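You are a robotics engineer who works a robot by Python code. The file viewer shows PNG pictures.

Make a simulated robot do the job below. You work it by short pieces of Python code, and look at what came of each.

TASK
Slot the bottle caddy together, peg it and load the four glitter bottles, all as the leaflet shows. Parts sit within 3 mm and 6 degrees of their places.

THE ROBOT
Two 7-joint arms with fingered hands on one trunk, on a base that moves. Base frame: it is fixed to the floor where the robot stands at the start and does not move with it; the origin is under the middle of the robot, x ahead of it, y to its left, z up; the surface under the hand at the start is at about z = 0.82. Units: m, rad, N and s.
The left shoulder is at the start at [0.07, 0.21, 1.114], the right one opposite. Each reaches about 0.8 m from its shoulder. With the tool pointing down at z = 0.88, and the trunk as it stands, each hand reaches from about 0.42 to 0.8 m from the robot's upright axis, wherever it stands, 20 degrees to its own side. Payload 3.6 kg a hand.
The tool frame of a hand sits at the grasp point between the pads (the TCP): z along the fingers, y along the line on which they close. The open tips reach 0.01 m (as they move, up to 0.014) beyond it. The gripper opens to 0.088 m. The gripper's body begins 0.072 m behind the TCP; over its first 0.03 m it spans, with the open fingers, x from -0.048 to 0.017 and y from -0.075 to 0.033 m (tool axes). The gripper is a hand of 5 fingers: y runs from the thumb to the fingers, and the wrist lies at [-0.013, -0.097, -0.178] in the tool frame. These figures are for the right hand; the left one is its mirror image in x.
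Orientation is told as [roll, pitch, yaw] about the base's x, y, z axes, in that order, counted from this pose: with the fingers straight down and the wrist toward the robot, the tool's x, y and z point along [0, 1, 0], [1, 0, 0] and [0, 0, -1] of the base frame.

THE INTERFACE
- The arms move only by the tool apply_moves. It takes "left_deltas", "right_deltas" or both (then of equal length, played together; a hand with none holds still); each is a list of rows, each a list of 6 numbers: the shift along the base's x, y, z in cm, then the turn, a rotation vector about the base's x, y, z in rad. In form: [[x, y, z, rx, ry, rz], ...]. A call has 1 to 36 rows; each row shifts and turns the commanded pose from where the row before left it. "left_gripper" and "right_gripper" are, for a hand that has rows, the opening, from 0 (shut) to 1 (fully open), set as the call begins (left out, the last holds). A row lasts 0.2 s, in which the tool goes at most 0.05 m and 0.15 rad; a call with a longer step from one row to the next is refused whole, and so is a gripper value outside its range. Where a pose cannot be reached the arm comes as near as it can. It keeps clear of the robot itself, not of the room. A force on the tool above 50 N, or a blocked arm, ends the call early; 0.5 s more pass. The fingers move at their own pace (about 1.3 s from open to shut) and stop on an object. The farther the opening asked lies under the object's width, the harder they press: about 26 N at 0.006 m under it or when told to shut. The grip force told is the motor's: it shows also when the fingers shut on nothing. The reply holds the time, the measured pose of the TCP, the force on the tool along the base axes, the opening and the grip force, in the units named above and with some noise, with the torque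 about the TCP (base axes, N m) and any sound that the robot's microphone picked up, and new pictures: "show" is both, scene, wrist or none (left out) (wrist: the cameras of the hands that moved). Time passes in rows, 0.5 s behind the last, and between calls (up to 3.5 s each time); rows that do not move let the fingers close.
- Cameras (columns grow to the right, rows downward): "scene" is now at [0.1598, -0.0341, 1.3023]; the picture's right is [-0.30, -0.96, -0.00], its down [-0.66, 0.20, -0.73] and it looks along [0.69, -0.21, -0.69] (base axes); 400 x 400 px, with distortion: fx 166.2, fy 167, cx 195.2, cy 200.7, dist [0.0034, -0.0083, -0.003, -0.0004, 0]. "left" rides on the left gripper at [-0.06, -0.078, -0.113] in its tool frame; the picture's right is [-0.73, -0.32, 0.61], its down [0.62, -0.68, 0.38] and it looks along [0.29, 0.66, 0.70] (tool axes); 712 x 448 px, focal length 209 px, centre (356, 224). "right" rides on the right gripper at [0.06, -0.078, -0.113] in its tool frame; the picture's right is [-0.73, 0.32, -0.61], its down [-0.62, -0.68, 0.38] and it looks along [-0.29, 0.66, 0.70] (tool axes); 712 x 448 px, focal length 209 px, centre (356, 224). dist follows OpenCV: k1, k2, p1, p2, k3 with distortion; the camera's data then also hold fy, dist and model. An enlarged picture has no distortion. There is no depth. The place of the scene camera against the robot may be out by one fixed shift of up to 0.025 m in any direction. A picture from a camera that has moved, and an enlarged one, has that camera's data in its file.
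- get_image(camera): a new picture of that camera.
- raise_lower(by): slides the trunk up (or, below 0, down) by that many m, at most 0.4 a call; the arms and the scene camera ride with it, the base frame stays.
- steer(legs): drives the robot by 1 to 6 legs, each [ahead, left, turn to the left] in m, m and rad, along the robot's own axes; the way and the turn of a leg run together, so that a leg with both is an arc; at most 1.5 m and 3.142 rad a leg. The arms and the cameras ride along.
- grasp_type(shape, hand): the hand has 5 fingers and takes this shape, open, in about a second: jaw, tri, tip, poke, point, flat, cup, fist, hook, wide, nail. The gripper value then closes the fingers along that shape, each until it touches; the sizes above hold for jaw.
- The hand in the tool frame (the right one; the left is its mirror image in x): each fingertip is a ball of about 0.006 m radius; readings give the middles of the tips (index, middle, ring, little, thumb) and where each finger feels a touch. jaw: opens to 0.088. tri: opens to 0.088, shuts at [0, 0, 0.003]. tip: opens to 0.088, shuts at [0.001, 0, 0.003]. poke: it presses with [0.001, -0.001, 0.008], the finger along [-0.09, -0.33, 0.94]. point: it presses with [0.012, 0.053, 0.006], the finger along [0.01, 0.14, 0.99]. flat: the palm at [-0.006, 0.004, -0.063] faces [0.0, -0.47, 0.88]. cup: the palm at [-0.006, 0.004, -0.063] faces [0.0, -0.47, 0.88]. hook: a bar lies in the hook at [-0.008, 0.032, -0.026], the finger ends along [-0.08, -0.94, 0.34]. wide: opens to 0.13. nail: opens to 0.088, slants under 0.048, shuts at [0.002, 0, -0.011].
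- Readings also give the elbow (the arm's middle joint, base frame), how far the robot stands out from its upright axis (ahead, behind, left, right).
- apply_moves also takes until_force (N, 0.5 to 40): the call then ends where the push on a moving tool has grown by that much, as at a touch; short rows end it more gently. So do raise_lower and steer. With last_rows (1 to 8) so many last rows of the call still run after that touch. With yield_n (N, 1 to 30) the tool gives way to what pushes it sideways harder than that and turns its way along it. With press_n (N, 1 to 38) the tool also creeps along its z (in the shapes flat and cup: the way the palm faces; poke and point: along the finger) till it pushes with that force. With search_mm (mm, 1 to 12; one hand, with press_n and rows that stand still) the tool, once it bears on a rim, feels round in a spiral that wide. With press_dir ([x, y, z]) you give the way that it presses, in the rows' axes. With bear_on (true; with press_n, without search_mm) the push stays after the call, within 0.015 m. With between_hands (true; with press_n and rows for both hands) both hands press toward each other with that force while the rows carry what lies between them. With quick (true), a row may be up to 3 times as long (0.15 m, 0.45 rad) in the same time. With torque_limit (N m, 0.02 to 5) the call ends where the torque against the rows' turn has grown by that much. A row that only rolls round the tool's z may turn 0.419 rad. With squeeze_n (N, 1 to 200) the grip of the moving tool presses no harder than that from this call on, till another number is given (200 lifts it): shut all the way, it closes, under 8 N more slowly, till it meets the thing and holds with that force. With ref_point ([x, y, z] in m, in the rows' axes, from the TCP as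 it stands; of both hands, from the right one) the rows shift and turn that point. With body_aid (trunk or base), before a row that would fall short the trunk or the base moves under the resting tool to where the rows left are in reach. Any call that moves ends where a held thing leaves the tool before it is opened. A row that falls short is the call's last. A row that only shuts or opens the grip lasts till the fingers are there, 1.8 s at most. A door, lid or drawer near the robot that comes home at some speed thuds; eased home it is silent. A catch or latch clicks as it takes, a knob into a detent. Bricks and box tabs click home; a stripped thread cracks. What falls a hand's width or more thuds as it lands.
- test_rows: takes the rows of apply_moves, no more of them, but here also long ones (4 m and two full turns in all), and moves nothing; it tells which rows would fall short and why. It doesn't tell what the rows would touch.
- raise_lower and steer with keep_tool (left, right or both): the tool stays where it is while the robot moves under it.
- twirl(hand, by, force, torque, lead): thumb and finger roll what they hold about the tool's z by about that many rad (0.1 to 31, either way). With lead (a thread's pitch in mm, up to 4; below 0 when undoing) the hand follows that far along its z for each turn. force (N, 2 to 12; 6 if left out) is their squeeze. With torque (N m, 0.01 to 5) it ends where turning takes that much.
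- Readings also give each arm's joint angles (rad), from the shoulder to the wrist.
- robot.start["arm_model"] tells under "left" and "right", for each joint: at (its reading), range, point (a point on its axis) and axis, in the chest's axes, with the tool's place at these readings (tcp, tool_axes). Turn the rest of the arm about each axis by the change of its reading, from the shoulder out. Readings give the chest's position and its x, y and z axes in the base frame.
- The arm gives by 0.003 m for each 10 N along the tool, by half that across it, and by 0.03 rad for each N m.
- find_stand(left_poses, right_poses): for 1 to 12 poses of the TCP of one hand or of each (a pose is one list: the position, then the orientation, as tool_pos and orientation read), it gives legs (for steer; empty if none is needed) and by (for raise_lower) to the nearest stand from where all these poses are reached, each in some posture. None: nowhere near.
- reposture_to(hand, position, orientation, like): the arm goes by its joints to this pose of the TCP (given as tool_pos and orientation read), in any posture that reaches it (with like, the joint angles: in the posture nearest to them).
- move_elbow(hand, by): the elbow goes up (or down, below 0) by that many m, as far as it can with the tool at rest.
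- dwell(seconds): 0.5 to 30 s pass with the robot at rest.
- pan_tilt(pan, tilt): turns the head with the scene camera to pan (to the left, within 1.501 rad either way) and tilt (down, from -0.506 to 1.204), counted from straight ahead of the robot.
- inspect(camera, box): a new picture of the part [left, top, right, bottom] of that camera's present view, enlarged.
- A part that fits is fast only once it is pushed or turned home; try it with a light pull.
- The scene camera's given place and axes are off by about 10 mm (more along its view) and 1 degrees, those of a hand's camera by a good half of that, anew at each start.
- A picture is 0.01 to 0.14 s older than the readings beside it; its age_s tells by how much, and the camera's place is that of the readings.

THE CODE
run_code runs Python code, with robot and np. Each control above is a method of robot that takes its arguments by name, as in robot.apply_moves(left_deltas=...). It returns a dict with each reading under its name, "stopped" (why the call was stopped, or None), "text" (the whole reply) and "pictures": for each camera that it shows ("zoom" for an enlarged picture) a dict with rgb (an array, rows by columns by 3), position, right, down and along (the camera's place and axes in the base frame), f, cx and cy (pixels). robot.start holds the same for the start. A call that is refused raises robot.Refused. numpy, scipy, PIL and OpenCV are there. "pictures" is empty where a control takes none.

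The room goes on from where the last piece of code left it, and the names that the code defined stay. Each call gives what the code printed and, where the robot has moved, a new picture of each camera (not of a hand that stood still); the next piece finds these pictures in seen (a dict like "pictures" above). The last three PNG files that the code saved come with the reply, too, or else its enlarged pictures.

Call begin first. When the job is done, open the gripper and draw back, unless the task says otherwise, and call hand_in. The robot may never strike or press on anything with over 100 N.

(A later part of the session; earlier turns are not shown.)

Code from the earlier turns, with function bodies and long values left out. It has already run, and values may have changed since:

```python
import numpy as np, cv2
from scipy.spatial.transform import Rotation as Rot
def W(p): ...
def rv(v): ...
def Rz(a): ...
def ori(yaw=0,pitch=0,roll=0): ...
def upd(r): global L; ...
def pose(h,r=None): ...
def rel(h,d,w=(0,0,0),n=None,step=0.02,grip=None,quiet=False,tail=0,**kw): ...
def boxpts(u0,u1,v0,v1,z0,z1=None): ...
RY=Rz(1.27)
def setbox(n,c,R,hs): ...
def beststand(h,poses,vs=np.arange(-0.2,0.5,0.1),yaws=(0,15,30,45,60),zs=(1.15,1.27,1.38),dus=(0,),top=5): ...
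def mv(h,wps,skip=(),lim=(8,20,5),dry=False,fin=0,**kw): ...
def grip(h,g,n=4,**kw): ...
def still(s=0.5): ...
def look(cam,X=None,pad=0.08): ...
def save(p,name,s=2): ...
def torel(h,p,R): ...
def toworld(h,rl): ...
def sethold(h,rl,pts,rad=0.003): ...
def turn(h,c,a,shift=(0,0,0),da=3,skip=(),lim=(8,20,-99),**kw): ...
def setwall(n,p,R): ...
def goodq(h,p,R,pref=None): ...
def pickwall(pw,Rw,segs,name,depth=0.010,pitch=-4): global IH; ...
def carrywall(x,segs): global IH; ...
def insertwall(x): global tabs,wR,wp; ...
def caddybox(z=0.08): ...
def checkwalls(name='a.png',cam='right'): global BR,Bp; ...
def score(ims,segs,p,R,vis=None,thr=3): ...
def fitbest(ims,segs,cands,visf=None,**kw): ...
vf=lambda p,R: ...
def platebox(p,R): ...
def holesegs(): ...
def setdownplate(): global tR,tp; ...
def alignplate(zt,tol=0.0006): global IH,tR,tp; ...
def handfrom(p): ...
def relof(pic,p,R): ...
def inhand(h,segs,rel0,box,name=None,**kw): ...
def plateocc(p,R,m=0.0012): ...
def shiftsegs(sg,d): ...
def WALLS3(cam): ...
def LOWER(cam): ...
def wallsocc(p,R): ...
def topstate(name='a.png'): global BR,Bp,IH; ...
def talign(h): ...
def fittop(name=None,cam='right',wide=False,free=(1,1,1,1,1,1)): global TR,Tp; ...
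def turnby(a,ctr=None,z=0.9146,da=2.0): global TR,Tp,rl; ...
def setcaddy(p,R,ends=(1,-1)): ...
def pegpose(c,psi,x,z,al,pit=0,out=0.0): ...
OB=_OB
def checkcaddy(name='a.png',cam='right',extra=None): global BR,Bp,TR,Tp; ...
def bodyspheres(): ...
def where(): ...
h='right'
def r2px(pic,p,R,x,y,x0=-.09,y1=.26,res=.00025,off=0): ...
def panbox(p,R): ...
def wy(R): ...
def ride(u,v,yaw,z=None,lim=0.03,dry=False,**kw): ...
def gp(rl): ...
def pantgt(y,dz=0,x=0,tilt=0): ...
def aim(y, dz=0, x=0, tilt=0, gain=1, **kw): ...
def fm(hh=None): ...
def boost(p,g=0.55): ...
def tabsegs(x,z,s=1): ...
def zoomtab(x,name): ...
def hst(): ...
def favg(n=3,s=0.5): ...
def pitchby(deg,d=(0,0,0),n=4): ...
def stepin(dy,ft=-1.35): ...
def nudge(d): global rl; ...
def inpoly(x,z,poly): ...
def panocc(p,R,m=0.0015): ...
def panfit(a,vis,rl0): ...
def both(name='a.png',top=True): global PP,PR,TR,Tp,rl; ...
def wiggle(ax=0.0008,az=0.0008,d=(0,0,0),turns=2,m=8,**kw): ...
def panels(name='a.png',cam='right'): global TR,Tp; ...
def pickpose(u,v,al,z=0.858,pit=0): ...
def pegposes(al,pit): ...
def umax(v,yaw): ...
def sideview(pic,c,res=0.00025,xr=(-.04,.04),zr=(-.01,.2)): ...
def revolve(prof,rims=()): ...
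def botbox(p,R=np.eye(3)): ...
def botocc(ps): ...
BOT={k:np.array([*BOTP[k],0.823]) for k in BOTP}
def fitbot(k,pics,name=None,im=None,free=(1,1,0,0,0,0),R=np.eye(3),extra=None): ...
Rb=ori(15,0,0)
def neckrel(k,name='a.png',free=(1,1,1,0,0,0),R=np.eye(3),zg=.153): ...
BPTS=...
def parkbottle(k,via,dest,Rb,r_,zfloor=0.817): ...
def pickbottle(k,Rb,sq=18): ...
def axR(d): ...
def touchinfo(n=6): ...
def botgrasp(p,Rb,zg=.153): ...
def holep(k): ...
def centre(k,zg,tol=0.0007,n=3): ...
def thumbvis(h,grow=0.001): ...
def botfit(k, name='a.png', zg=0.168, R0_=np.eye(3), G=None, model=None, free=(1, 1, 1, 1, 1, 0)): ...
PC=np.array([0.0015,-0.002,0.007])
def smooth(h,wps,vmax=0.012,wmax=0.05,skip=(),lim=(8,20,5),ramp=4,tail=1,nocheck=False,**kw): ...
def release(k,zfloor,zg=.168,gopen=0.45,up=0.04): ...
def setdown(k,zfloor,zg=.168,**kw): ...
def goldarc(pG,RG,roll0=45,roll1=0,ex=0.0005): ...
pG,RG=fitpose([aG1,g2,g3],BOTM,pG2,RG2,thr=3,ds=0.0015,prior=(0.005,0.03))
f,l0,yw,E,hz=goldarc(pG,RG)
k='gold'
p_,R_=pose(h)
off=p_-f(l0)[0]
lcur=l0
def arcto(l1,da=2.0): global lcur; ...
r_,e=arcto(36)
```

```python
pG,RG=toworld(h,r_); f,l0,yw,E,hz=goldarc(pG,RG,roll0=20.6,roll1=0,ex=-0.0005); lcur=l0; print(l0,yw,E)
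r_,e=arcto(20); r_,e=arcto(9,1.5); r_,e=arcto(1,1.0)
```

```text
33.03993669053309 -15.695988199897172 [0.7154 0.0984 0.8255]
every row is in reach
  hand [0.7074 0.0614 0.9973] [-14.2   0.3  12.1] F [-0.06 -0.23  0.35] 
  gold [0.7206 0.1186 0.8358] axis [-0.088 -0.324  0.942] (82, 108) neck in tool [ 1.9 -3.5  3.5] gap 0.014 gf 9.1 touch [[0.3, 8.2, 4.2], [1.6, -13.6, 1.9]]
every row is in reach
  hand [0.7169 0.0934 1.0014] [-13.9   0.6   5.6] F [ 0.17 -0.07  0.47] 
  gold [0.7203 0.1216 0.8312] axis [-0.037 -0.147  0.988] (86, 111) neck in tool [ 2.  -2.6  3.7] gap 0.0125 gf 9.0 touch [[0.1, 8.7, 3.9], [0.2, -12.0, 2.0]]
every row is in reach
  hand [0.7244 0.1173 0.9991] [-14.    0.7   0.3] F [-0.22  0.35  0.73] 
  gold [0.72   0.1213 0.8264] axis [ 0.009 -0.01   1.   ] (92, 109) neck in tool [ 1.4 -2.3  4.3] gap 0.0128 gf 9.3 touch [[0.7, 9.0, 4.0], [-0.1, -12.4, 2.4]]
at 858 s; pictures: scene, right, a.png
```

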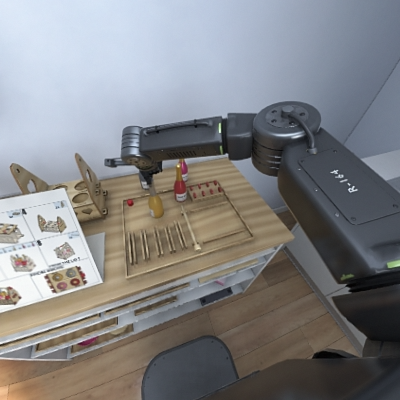

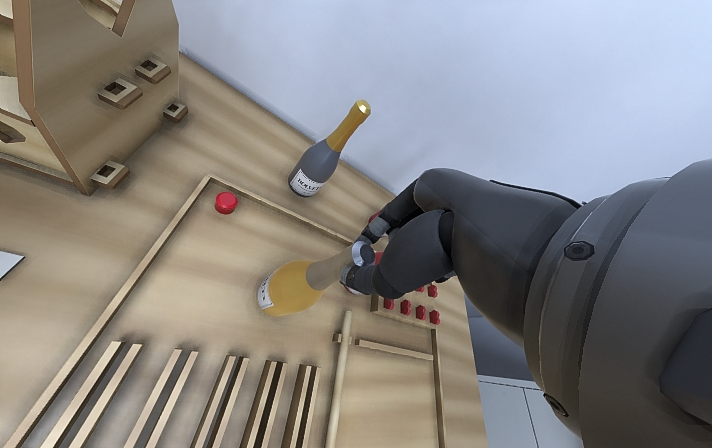

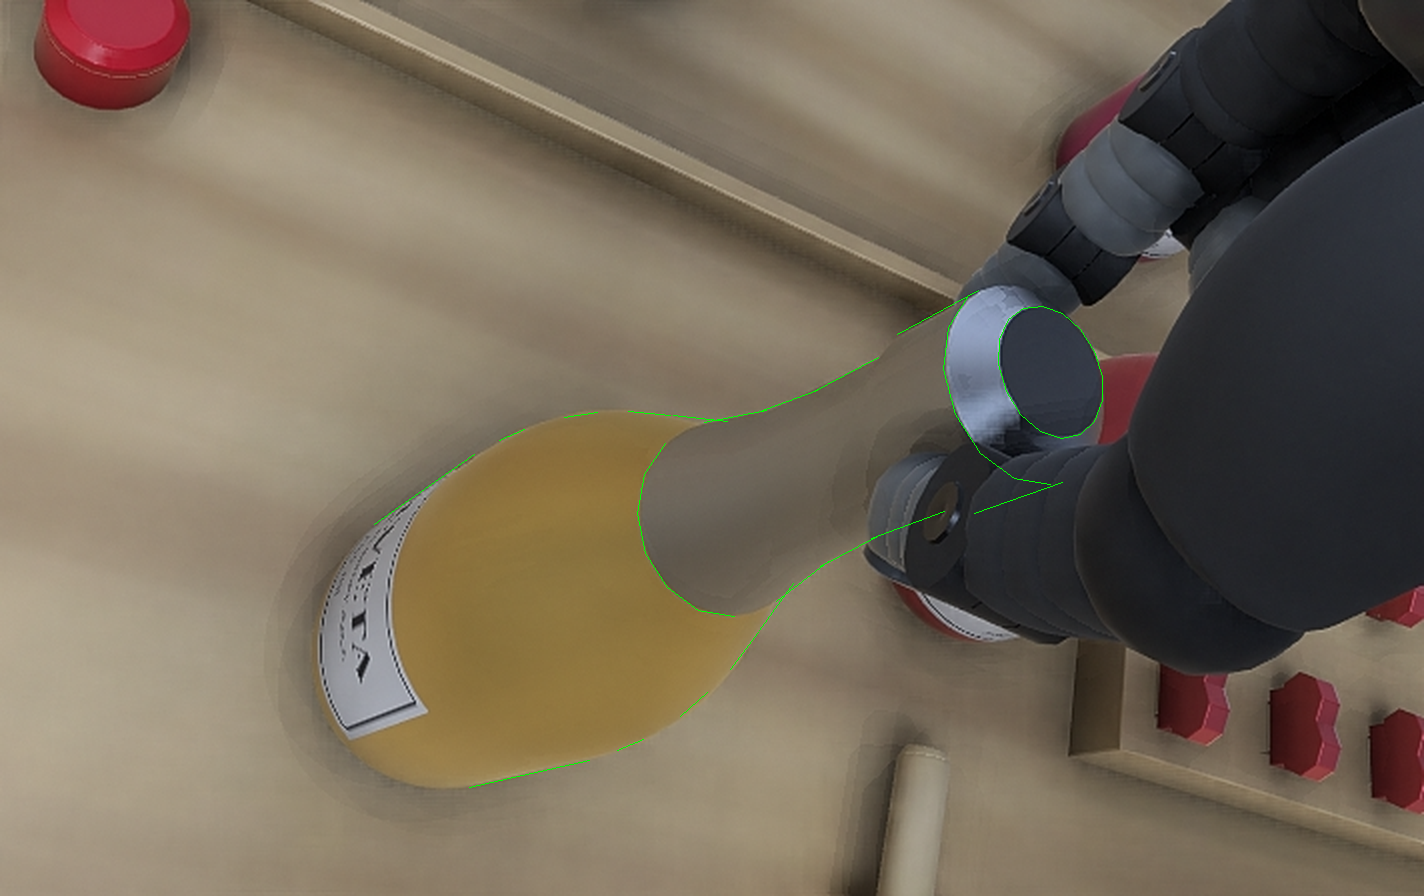

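```python
release(k,0.823)
mv(h,([0.72,0.10,1.16],ori(10,0,0)))
ride(0.172,0.15,0,1.28)
def pickbottle(k,Rb,zg=.166,sq=9):
    pg=botgrasp(BOT[k],Rb,zg); p0,_=pose(h); zt=max(p0[2],pg[2]+0.05); zb=BOT[k][2]
    mv(h,[(np.r_[p0[:2],zt],None),(np.r_[pg[:2],zt],Rb),(pg+[0,0,0.04],Rb)],grip=0.45)
    r_,e,s=botfit(k,zg=zg,G=torel(h,BOT[k]+[0,0,zg],np.eye(3))[0])
    mv(h,(botgrasp(BOT[k],Rb,zg),Rb),skip=(k,),step=0.008,until_force=2)
    for i in range(4):
        r_,e,s=botfit(k,zg=zg); d=e-PC
        if abs(d[0])<0.0008 and abs(d[1])<0.0015 and abs(d[2])<0.002: break
        rel(h,pose(h)[1]@d*0.9,n=2,tail=3,quiet=True,until_force=2)
    else: raise RuntimeError('not centred')
    grip(h,0.0,n=10,squeeze_n=6,quiet=True); grip(h,0.0,n=3,squeeze_n=sq,quiet=True); r_,e,s=botfit(k,zg=zg)
    t=L[h+'_touch']; assert np.linalg.norm(np.array(t[0])-t[4])>0.0195 and all(x is None for x in t[1:4])
    rel(h,[0,0,0.004],n=3,tail=4,quiet=True); hst(); r_,e0,s=botfit(k,zg=zg); still(3); r_,e,s=botfit(k,zg=zg)
    assert fm()[2]<-2.6 and abs(e[0]-PC[0])<0.002 and e[2]<0.0105
    OB.pop(k,None); sethold(h,r_,BPTS); return r_
r_=pickbottle('gold',Rb)
```

```text
gold [0.72   0.1214 0.8266] axis [ 0.009 -0.01   1.   ] (85, 109) neck in tool [ 1.4 -2.4  4.1] gap 0.0128 gf 9.3 touch [[0.7, 9.0, 4.0], [-0.1, -12.4, 2.4]]
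  gold [0.7201 0.1211 0.827 ] axis [-0.002  0.002  1.   ] (89, 108) neck in tool [ 2.2 -4.7  3.7] gap 0.04 gf 0.0 touch []
  hand [0.7247 0.1171 1.04  ] [-14.    0.5   0.5] F [ 0.07  0.58 -0.3 ] 
check {'hand': (33, 'gold', 39), 'arm': (194, 'gold'), 'held': (999,), 'margin': 0.17, 'err': 0.0002, 'q': array([ 1.96,  0.38, -1.73,  1.39,  1.43, -1.19,  0.9 ])} 
t=864.5 stop=None baseT=(0.100,0.141,-0.5) chest_z=1.1989
 right: p=[0.7197 0.1014 1.16  ] ypr=[10.3 -0.1 -0.2] F=[ 0.3 -0.3  0.3] M=[-0.    0.03  0.03] gap=0.04 gf=0.0 el=[ 0.439 -0.155  1.316] q=[ 2.    0.36 -1.78  1.38  1.48 -1.17  0.9 ]
  | stops so far: 1
  arm clear (302, 'gold')
ride ((0.12, 'leaf'), ('z', 't', 'r'))
t=868.3 stop=None baseT=(0.167,0.149,-0.5) chest_z=1.2801
 right: p=[0.791  0.11   1.2408] ypr=[10.1 -0.1 -0.2] F=[ 0.4 -0.4 -1. ] M=[-0.04 -0.01 -0.01] gap=0.04 gf=0.0 el=[ 0.509 -0.148  1.4  ] q=[ 2.    0.36 -1.78  1.38  1.48 -1.16  0.9 ]
  | stops so far: 1
check {'hand': (26, 'gold', 39), 'arm': (186, 'gold'), 'held': (999,), 'margin': 0.23, 'err': 0.0002, 'q': array([ 1.74,  0.45, -1.98,  1.78,  0.98, -0.96,  1.34])} 
t=871.0 stop=None baseT=(0.167,0.148,-0.5) chest_z=1.2844
 right: p=[0.7217 0.1205 1.0397] ypr=[14.9  0.2  0.1] F=[0.6 0.1 0.1] M=[-0.03 -0.   -0.01] gap=0.04 gf=0.0 el=[ 0.52  -0.172  1.318] q=[ 1.73  0.44 -1.97  1.78  0.97 -0.96  1.35]
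  | stops so far: 1
  arm clear (187, 'gold')
  gold [0.7206 0.1208 0.8267] axis [-0.003  0.001  1.   ] (105, 126) neck in tool [ 1.  -1.1 46.6] gap 0.04 gf 0.0 touch []
check {'hand': (83, 'red', 36), 'arm': (151, 'gold'), 'held': (999,), 'margin': 0.46, 'err': 0.0001, 'q': array([ 1.65,  0.43, -2.  ,  1.74,  0.88, -0.92,  1.39])} 
t=873.2 stop=None baseT=(0.167,0.148,-0.5) chest_z=1.2843
 right: p=[0.7219 0.1186 1.    ] ypr=[14.8 -0.4  0.1] F=[0.8 0.  0.1] M=[ 0.02 -0.01  0.03] gap=0.04 gf=0.1 el=[ 0.522 -0.172  1.293] q=[ 1.64  0.44 -1.99  1.74  0.86 -0.93  1.4 ]
  | stops so far: 1
  arm clear (151, 'gold')
  gold [0.7203 0.1203 0.8264] axis [-0.004  0.002  1.   ] (93, 119) neck in tool [ 2.5 -2.5  6.4] gap 0.04 gf 0.1 touch []
  gold [0.7202 0.1202 0.8265] axis [-0.003  0.002  1.   ] (89, 117) neck in tool [ 2.1 -2.5  6.7] gap 0.04 gf 0.0 touch []
  gold [0.7201 0.1201 0.8271] axis [-0.008  0.005  1.   ] (82, 110) neck in tool [ 2.8 -3.4  6.1] gap 0.0148 gf 8.9 touch [[1.2, 7.9, 3.6], [-0.1, -13.5, 2.5]]
  hand [0.7235 0.1201 1.0028] [14.8 -0.4  0.1] F [ 0.26  0.4  -3.34] 
  gold [0.7182 0.1217 0.8303] axis [0.005 0.004 1.   ] (81, 110) neck in tool [ 3.1 -3.6  6.6] gap 0.0144 gf 9.3 touch [[1.1, 8.8, 4.1], [2.4, -13.3, 2.1]]
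  gold [0.7176 0.1212 0.8304] axis [0.008 0.007 1.   ] (81, 110) neck in tool [ 3.2 -3.7  6.5] gap 0.0144 gf 8.7 touch [[1.4, 8.4, 4.0], [0.6, -13.4, 2.6]]
at 883 s; pictures: scene, right, left, a.png
```

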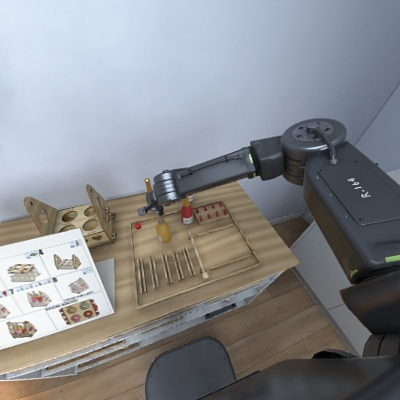

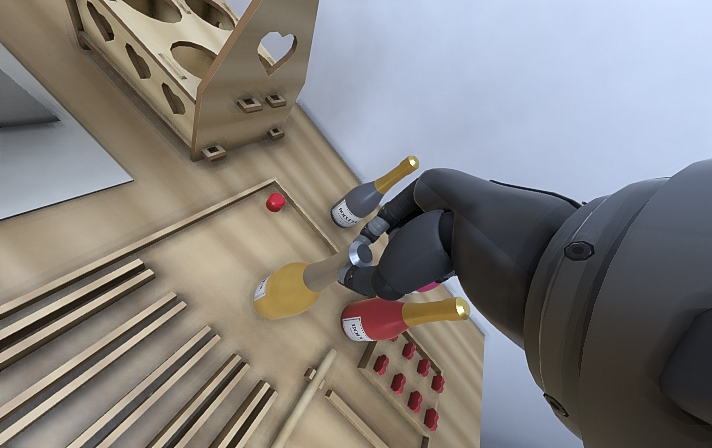

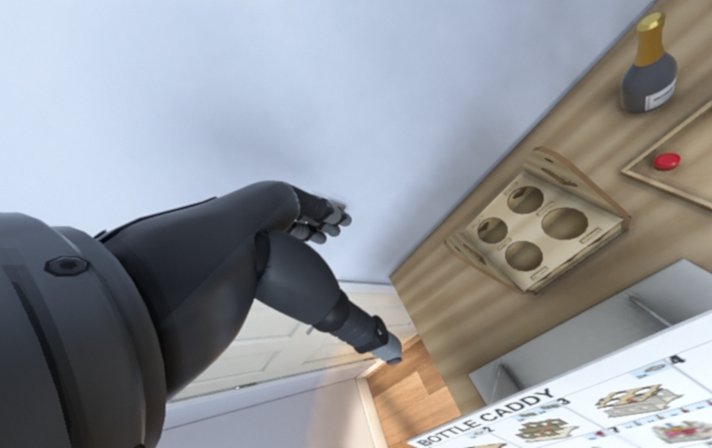

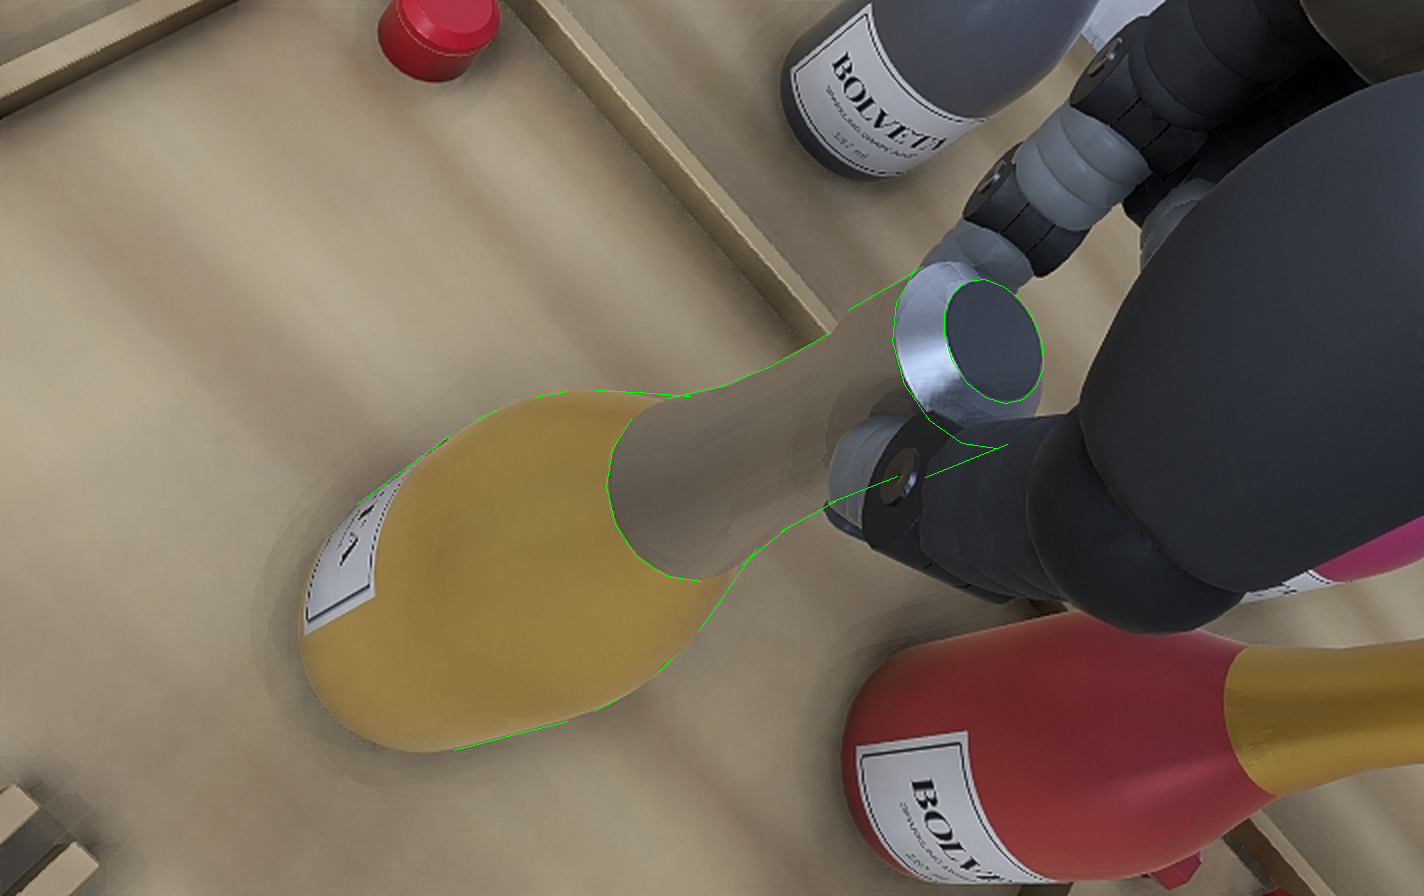

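```python
def regrip(k,zg=.166,sq=9):
    r=rel(h,[0,0,-0.007],n=10,quiet=True,until_force=2.2); still(0.5); hst(); assert fm()[2]>-2.2
    grip(h,0.36,n=4,quiet=True); return closeon(k,zg,sq)
def closeon(k,zg=.166,sq=9):
    for i in range(5):
        r_,e,s=botfit(k,zg=zg); d=e-PC-[-0.0003,0,0]
        if abs(d[0])<0.0006 and abs(d[1])<0.0013 and abs(d[2])<0.002: break
        rel(h,pose(h)[1]@d,n=2,tail=3,quiet=True,until_force=2)
    else: raise RuntimeError('not centred')
    grip(h,0.0,n=10,squeeze_n=6,quiet=True); grip(h,0.0,n=3,squeeze_n=sq,quiet=True); r_,e,s=botfit(k,zg=zg)
    t=L[h+'_touch']; assert np.linalg.norm(np.array(t[0])-t[4])>0.0195 and all(x is None for x in t[1:4])
    rel(h,[0,0,0.004],n=3,tail=4,quiet=True); hst(); r_,e0,s=botfit(k,zg=zg); still(2.5); r_,e,s=botfit(k,zg=zg)
    assert fm()[2]<-2.6 and e[2]<0.0105
    OB.pop(k,None); sethold(h,r_,BPTS); return r_,abs(e[0]-PC[0])<0.0012
def pickbottle(k,Rb,zg=.166,sq=9):
    pg=botgrasp(BOT[k],Rb,zg); p0,_=pose(h); zt=max(p0[2],pg[2]+0.05)
    mv(h,[(np.r_[p0[:2],zt],None),(np.r_[pg[:2],zt],Rb),(pg+[0,0,0.04],Rb)],grip=0.45)
    r_,e,s=botfit(k,zg=zg,G=torel(h,BOT[k]+[0,0,zg],np.eye(3))[0])
    mv(h,(botgrasp(BOT[k],Rb,zg),Rb),skip=(k,),step=0.008,until_force=2)
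    r_,ok=closeon(k,zg,sq)
    for i in range(2):
        if not ok: r_,ok=regrip(k,zg,sq)
    assert ok; return r_
r_,ok=regrip('gold'); print(ok)
```

```text
hand [0.722  0.121  1.0013] [14.8 -0.4  0.1] F [-0.31 -0.44 -0.37] 
  gold [0.7166 0.1215 0.8261] axis [-0.006  0.002  1.   ] (76, 111) neck in tool [ 2.7 -6.6  6.4] gap 0.0313 gf 0.1 touch []
  gold [0.7161 0.1213 0.8292] axis [-0.007  0.002  1.   ] (80, 108) neck in tool [ 1.7 -2.5  6.8] gap 0.0313 gf 0.1 touch []
  gold [0.7161 0.1213 0.8294] axis [-0.009  0.002  1.   ] (78, 110) neck in tool [ 1.6 -2.9  6.5] gap 0.0157 gf 8.5 touch [[0.1, 9.5, 2.9], [-0.2, -12.3, 2.5]]
  hand [0.7176 0.121  1.0036] [14.8 -0.4  0.1] F [ 0.18 -0.03 -3.08] 
  gold [0.7158 0.123  0.8292] axis [-0.007 -0.006  1.   ] (77, 110) neck in tool [ 1.6 -2.9  6.9] gap 0.0156 gf 9.1 touch [[0.2, 9.4, 3.6], [-0.3, -12.6, 2.6]]
  gold [0.7158 0.123  0.8291] axis [-0.007 -0.005  1.   ] (80, 110) neck in tool [ 1.5 -2.9  7. ] gap 0.0156 gf 9.6 touch [[-0.1, 9.5, 2.5], [0.1, -12.3, 1.8]]
True
at 896 s; pictures: scene, right, a.png
```

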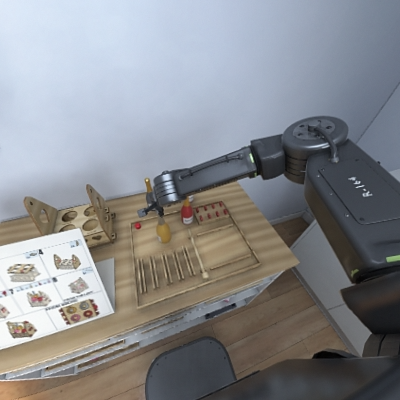

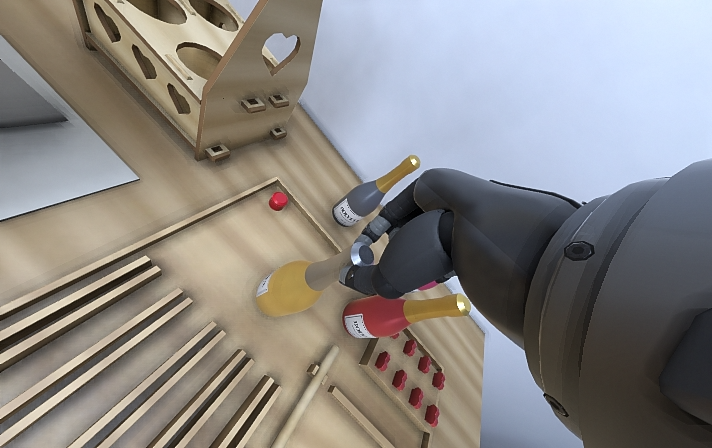

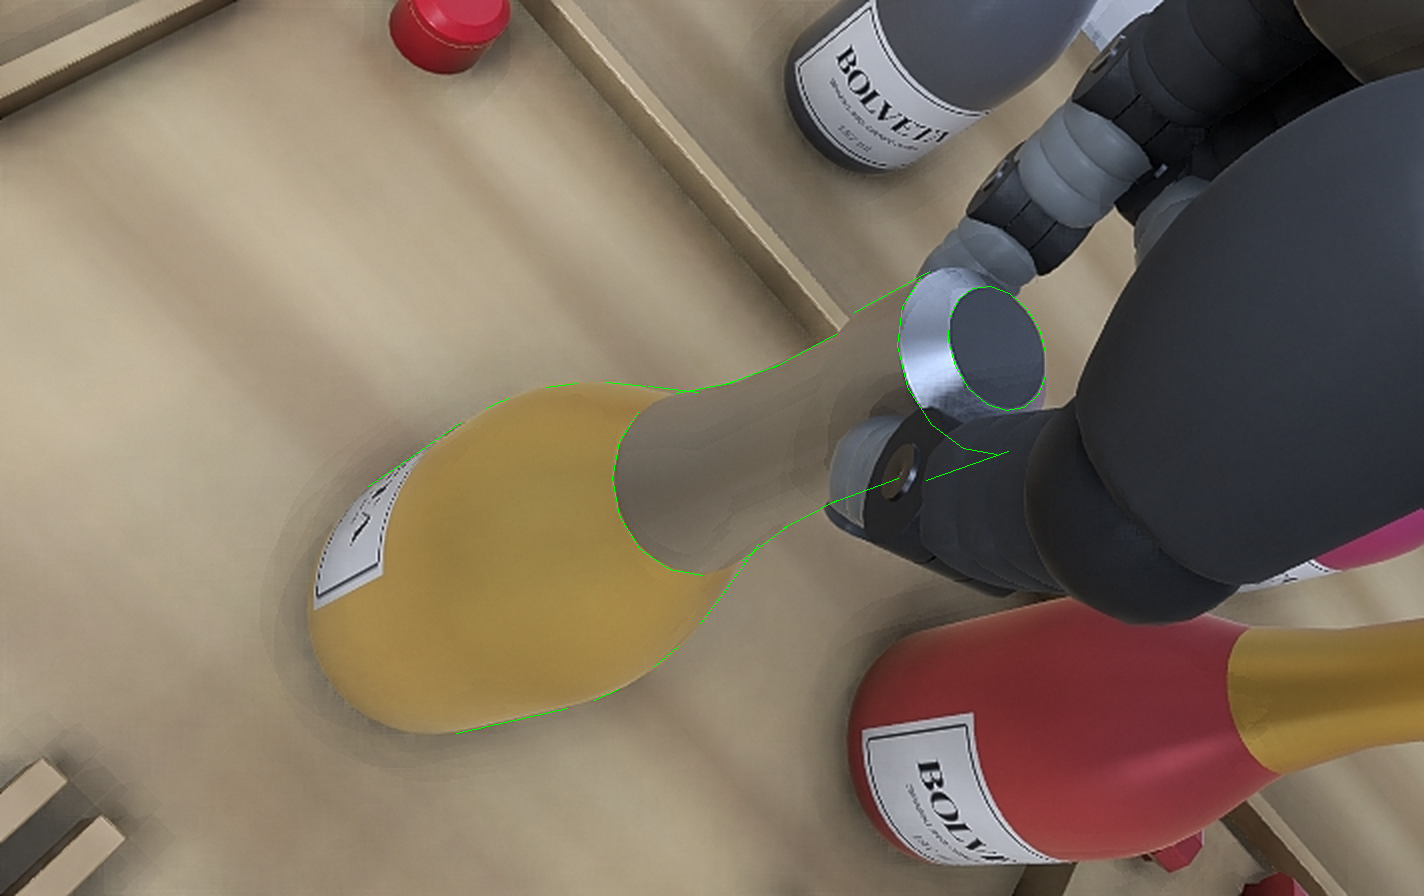

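```python
k='gold'; p0,_=pose(h); zt=p0[2]+(0.8395+0.0037-BOT[k][2])
smooth(h,[(np.r_[p0[:2],zt],Rb),([0.79,0.098,zt],Rb)],lim=(8,20,-9)); r_,e,s=botfit(k,zg=.166); assert e[2]<0.0105 and abs(e[0]-.0015)<0.0015
smooth(h,[([0.913,0.052,zt],Rb)],lim=(8,20,2)); still(1); r_,e,s=botfit(k,zg=.166)
setdown(k,0.817,zg=.166)
```

```text
check {'hand': (72, 'red', 39), 'arm': (167, 'red'), 'held': (2, 'tray'), 'margin': 0.46, 'err': 0.0002, 'q': array([ 1.67,  0.4 , -1.99,  1.47,  1.09, -0.8 ,  1.11])} 
  gold [0.7884 0.1005 0.8452] axis [-0.007 -0.012  1.   ] (90, 111) neck in tool [ 1.4 -2.7  7.4] gap 0.0155 gf 8.9 touch [[0.2, 9.2, 3.0], [-0.4, -12.2, 2.4]]
check {'hand': (58, 'silver', 22), 'arm': (147, 'red'), 'held': (10, 'tray'), 'margin': 0.48, 'err': 0.0002, 'q': array([ 1.48,  0.11, -1.79,  0.52,  1.6 , -0.74,  0.2 ])} 
  gold [0.911  0.0543 0.8412] axis [ 0.003 -0.012  1.   ] (82, 109) neck in tool [ 1.2 -2.3  8.2] gap 0.0155 gf 9.4 touch [[0.0, 9.5, 3.0], [0.5, -12.7, 1.6]]
  hand [0.9159 0.0527 0.9961] [15.2  0.1 -0.1] F [-0.07 -0.33 -2.08] 
  hand [0.9159 0.0527 0.9961] [15.2  0.1 -0.1] F [-0.3  -0.02 -1.82] 
  hand [0.9156 0.0529 0.9957] [15.2  0.1 -0.1] F [-0.61 -0.16  0.3 ] 
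  gold [0.9108 0.053  0.8224] axis [ 0.021 -0.001  1.   ] (70, 109) neck in tool [ 1.6 -2.4  6.3] gap 0.0146 gf 9.0 touch [[0.2, 10.2, 4.0], [0.1, -11.3, 2.3]]
  gold [0.9095 0.0537 0.8224] axis [-0.007  0.002  1.   ] (87, 117) neck in tool [ 4.1 -6.8  6.1] gap 0.04 gf 0.0 touch []
  hand [0.9145 0.0516 1.0337] [15.2  0.1 -0.1] F [-0.25  0.32 -0.1 ]
at 917 s; pictures: scene, right, a.png
```

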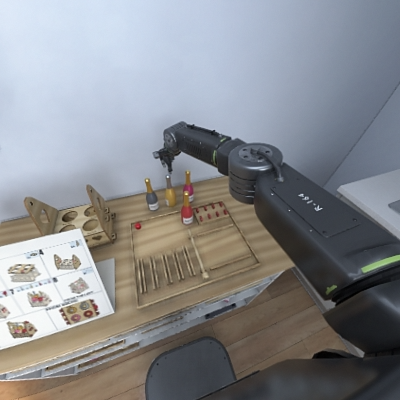

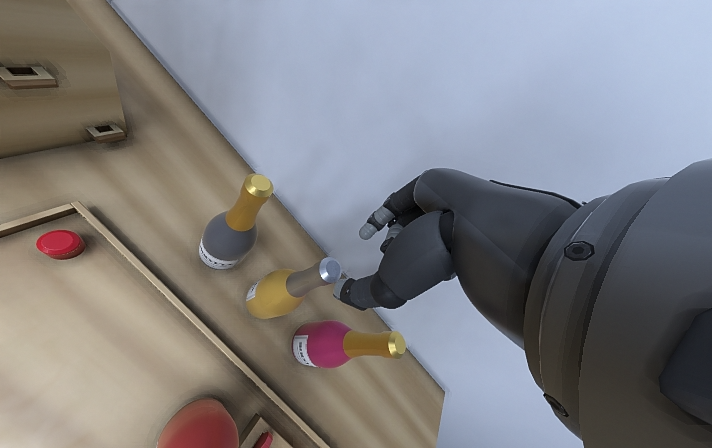

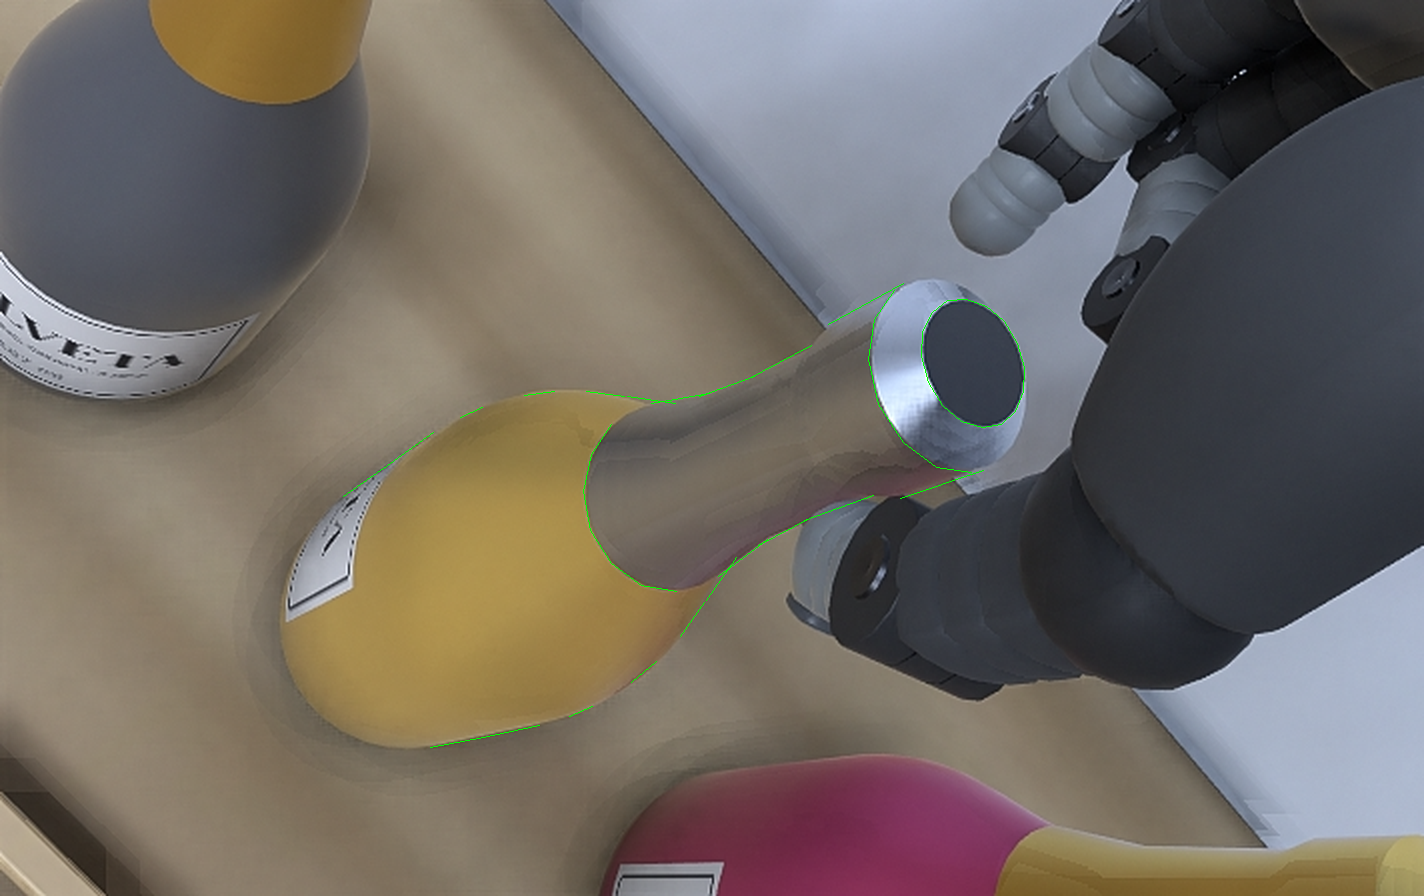

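```python
Tp=np.array([0.8338,0.4238,0.915]); TR=Rz(2.92); Bp=Tp-[0,0,.076]; BR=TR.copy(); setcaddy(Bp,BR)
setbox('block',[0.785,-0.118,0.833],RY,[.045,.078,.012])
st,Q=beststand(h,pegposes(36,0),vs=(0.1,0.15,0.2,0.25,0.3),yaws=(-10,0,10,20),zs=(1.05,1.12,1.2,1.28),top=5); print(Q.round(2))
```

```text
(0.175, 0.25, 0, 1.05) margin [0.65 0.33 0.58 0.61 0.58 0.28 0.46 0.29 0.34] clear [ 99.  66.  97.  92. 158. 119. 103. 126. 134.] score 28.0
(0.175, 0.25, 0, 1.12) margin [0.58 0.13 0.68 0.56 0.53 0.32 0.5  0.35 0.17] clear [ 93.  66.  97.  92. 155. 124. 112. 138. 138.] score 13.0
(0.167, 0.25, 10, 1.12) margin [0.57 0.55 0.67 0.53 0.53 0.05 0.22 0.08 0.33] clear [ 95.  66.  97.  92. 153. 124. 112. 138. 138.] score 5.0
(0.177, 0.2, 0, 1.05) margin [0.65 0.04 0.56 0.46 0.58 0.32 0.49 0.25 0.41] clear [ 99.  66.  97.  92. 156. 117.  99. 127. 138.] score 4.0
(0.169, 0.2, 10, 1.12) margin [0.54 0.4  0.64 0.53 0.52 0.09 0.24 0.04 0.24] clear [ 93.  66.  97.  92. 150. 124. 112. 138. 138.] score 4.0
[[ 1.42  0.4  -1.54  1.52  0.98 -0.77  1.49]
 [ 1.59  0.02 -1.96  0.66  2.07 -0.5   0.66]
 [ 1.54  0.33 -1.46  1.34  1.22 -0.84  1.28]
 [ 1.54  0.21 -1.44  1.05  1.36 -0.8   1.05]
 [ 1.92  0.45 -1.71  1.18  1.85 -0.84  0.89]
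 [ 1.03  1.17 -1.    1.52  1.78 -0.84  0.33]
 [ 1.13  0.99 -1.03  1.25  1.78 -0.91  0.22]
 [ 1.06  1.16 -0.95  1.07  2.03 -1.07 -0.14]
 [ 1.42  0.96 -1.47  0.68  2.33 -1.07 -0.34]]
at 917 s; pictures: none, as the robot has not moved
```

```python
u_,v_,y_=where(); cz=L['chest position'][2]
mv('left',([u_+0.50,v_+0.40,cz+0.24],ori(0,-50,15)))
mv(h,[([0.89,0.05,1.12],None),([0.74,-0.10,1.33],ori(0,-10,30))])
ride(0.17,0.25,0,1.08)
```

```text
check {'hand': (210, 'wall', 33), 'arm': (339, 'wall'), 'held': (999,), 'margin': 0.13, 'err': 0.0002, 'q': array([ 2.77,  1.32, -1.92,  1.91,  1.04, -1.12,  0.65])} 
t=919.4 stop=None baseT=(0.167,0.148,-0.5) chest_z=1.2841
 left: p=[0.6685 0.5466 1.5218] ypr=[  0.  -50.   15.1] F=[0.1 0.1 0.2] M=[ 0.01 -0.02  0.01] gap=0.0875 gf=0.0 el=[0.295 0.647 1.371] q=[ 2.65  1.32 -1.79  1.92  1.02 -1.15  0.64]
  | stops so far: 1
  arm clear (390, 'leaf')
check {'hand': (36, 'gold', 39), 'arm': (171, 'wall'), 'held': (999,), 'margin': 0.42, 'err': 0.0002, 'q': array([ 1.96,  1.13, -1.52,  1.69,  1.71, -1.  ,  0.74])} 
t=923.4 stop=None baseT=(0.167,0.148,-0.5) chest_z=1.2842
 right: p=[ 0.7408 -0.1005  1.328 ] ypr=[-0.2 -9.6 30.1] F=[-0.4  0.2 -0.1] M=[-0.02  0.02  0.01] gap=0.04 gf=0.1 el=[ 0.382 -0.326  1.349] q=[ 1.97  1.13 -1.53  1.69  1.71 -1.    0.75]
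  | stops so far: 1
  arm clear (378, 'wall')
ride ((0.11309404690849974, 'red'), ('z', 't', 'r'))
t=928.6 stop=None baseT=(0.173,0.249,-0.3) chest_z=1.0806
 right: p=[0.7439 0.0005 1.1256] ypr=[ -0.1 -10.1  30.1] F=[-0.2  0.1 -0.5] M=[-0.03  0.02  0.  ] gap=0.04 gf=0.0 el=[ 0.38  -0.227  1.145] q=[ 1.98  1.13 -1.55  1.69  1.71 -0.98  0.75]
  | stops so far: 1
at 929 s; pictures: scene, right, left
```

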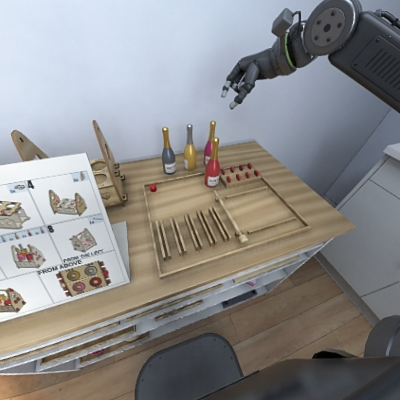

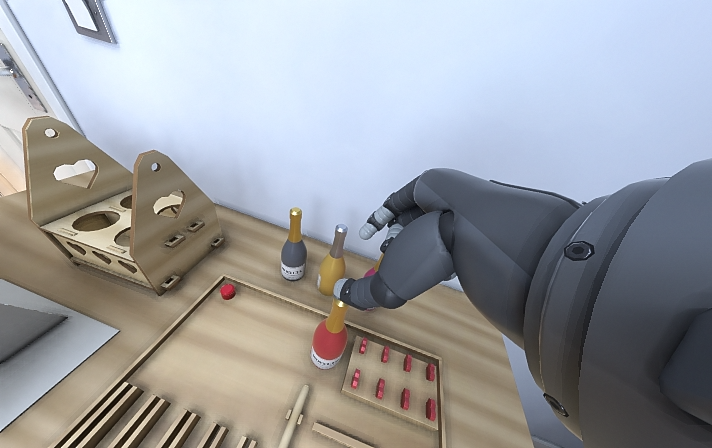

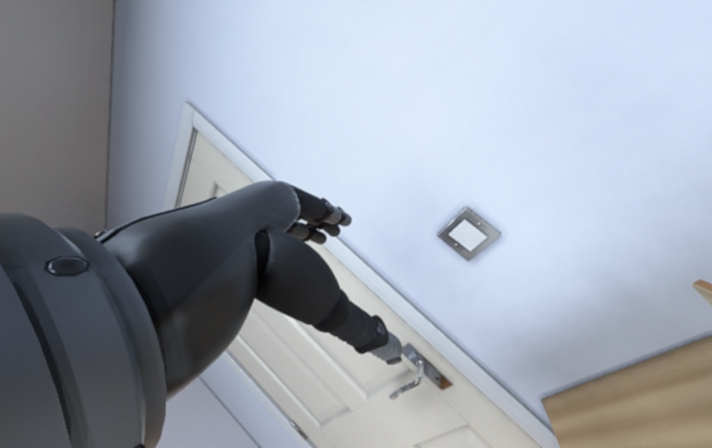

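```python
pb=boxpts(0.74,0.83,-0.2,-0.04,0.84,0.87)
mv(h,[([0.74,-0.14,1.08],ori(15,0,25)),([0.76,-0.23,0.93],ori(45,0,15))])
v1=look(h,boxpts(0.745,0.825,-0.19,-0.13,0.84,0.87),pad=0.02); save(v1,'a.png',2)
v3=look('scene',pb,pad=0.02); save(v3,'c.png',2.5)
mv(h,[([0.775,-0.20,0.92],ori(0,0,36))])
v2=look(h,boxpts(0.745,0.825,-0.19,-0.05,0.84,0.87),pad=0.02); save(v2,'b.png',2)
```

```text
check {'hand': (75, 'block', 23), 'arm': (228, 'tray'), 'held': (999,), 'margin': 0.02, 'err': 0.0195, 'q': array([ 1.83,  0.84, -2.34,  0.51,  2.84, -1.39, -1.22])} right hand would fall short: row 2 (row 2: joint 5, 6 at its end (1 is at the shoulder); short by 0.055 m and 0.175 rad; no clear posture reaches the last pose from here; it does with the base 0.1 m ahead and 0.0 to the left; it does with the tool turned by [-0.227, -0.471, -0.105] rad about the base axes; with body_aid the robot looks for a place from which the rows are in reach)
Traceback (most recent call last):
  File "code176", line 2, in <module>
    mv(h,[([0.74,-0.14,1.08],ori(15,0,25)),([0.76,-0.23,0.93],ori(45,0,15))])
    ~~^^^^^^^^^^^^^^^^^^^^^^^^^^^^^^^^^^^^^^^^^^^^^^^^^^^^^^^^^^^^^^^^^^^^^^^
RuntimeError: move not made
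at 929 s; pictures: scene
```

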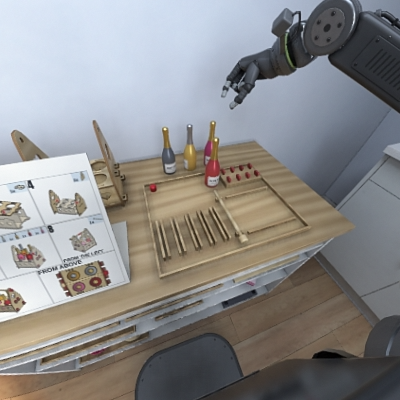

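```python
mv(h,[([0.74,-0.14,1.08],ori(0,-5,25)),([0.765,-0.165,0.915],ori(-10,-5,5))])
v1=look(h,boxpts(0.745,0.825,-0.19,-0.17,0.84,0.87),pad=0.02); save(v1,'a.png',2)
v3=look('scene',pb,pad=0.02); save(v3,'c.png',2.5)
mv(h,[([0.76,-0.21,0.90],ori(5,0,55))])
v2=look(h,boxpts(0.745,0.825,-0.19,-0.13,0.84,0.87),pad=0.02); save(v2,'b.png',2)
```

```text
check {'hand': (55, 'block', 39), 'arm': (183, 'red'), 'held': (999,), 'margin': 0.29, 'err': 0.0002, 'q': array([ 1.73,  1.24, -1.77,  1.59,  1.26, -0.86,  0.68])} 
t=931.8 stop=None baseT=(0.172,0.249,-0.3) chest_z=1.0851
 right: p=[ 0.7633 -0.1643  0.9138] ypr=[-9.9 -4.9  5.2] F=[ 0.7 -0.   0.5] M=[-0.    0.01 -0.02] gap=0.04 gf=0.1 el=[ 0.36  -0.243  1.098] q=[ 1.69  1.24 -1.73  1.6   1.24 -0.86  0.69]
  | stops so far: 1
  arm clear (182, 'red')
check {'hand': (46, 'block', 39), 'arm': (134, 'table'), 'held': (999,), 'margin': 0.02, 'err': 0.0045, 'q': array([ 1.38,  0.91, -1.63,  0.36,  2.84, -1.39, -0.52])} 
t=934.3 stop=None baseT=(0.172,0.249,-0.3) chest_z=1.0792
 right: p=[ 0.7632 -0.2082  0.9013] ypr=[ 4.4 -0.1 53.3] F=[ 0.4 -0.2 -0.5] M=[-0.02 -0.01 -0.02] gap=0.04 gf=0.0 el=[ 0.448 -0.183  1.039] q=[ 1.39  0.9  -1.58  0.33  2.77 -1.41 -0.52]
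  | stops so far: 1
  arm clear (137, 'table')
at 934 s; pictures: scene, right, a.png, c.png, b.png
```

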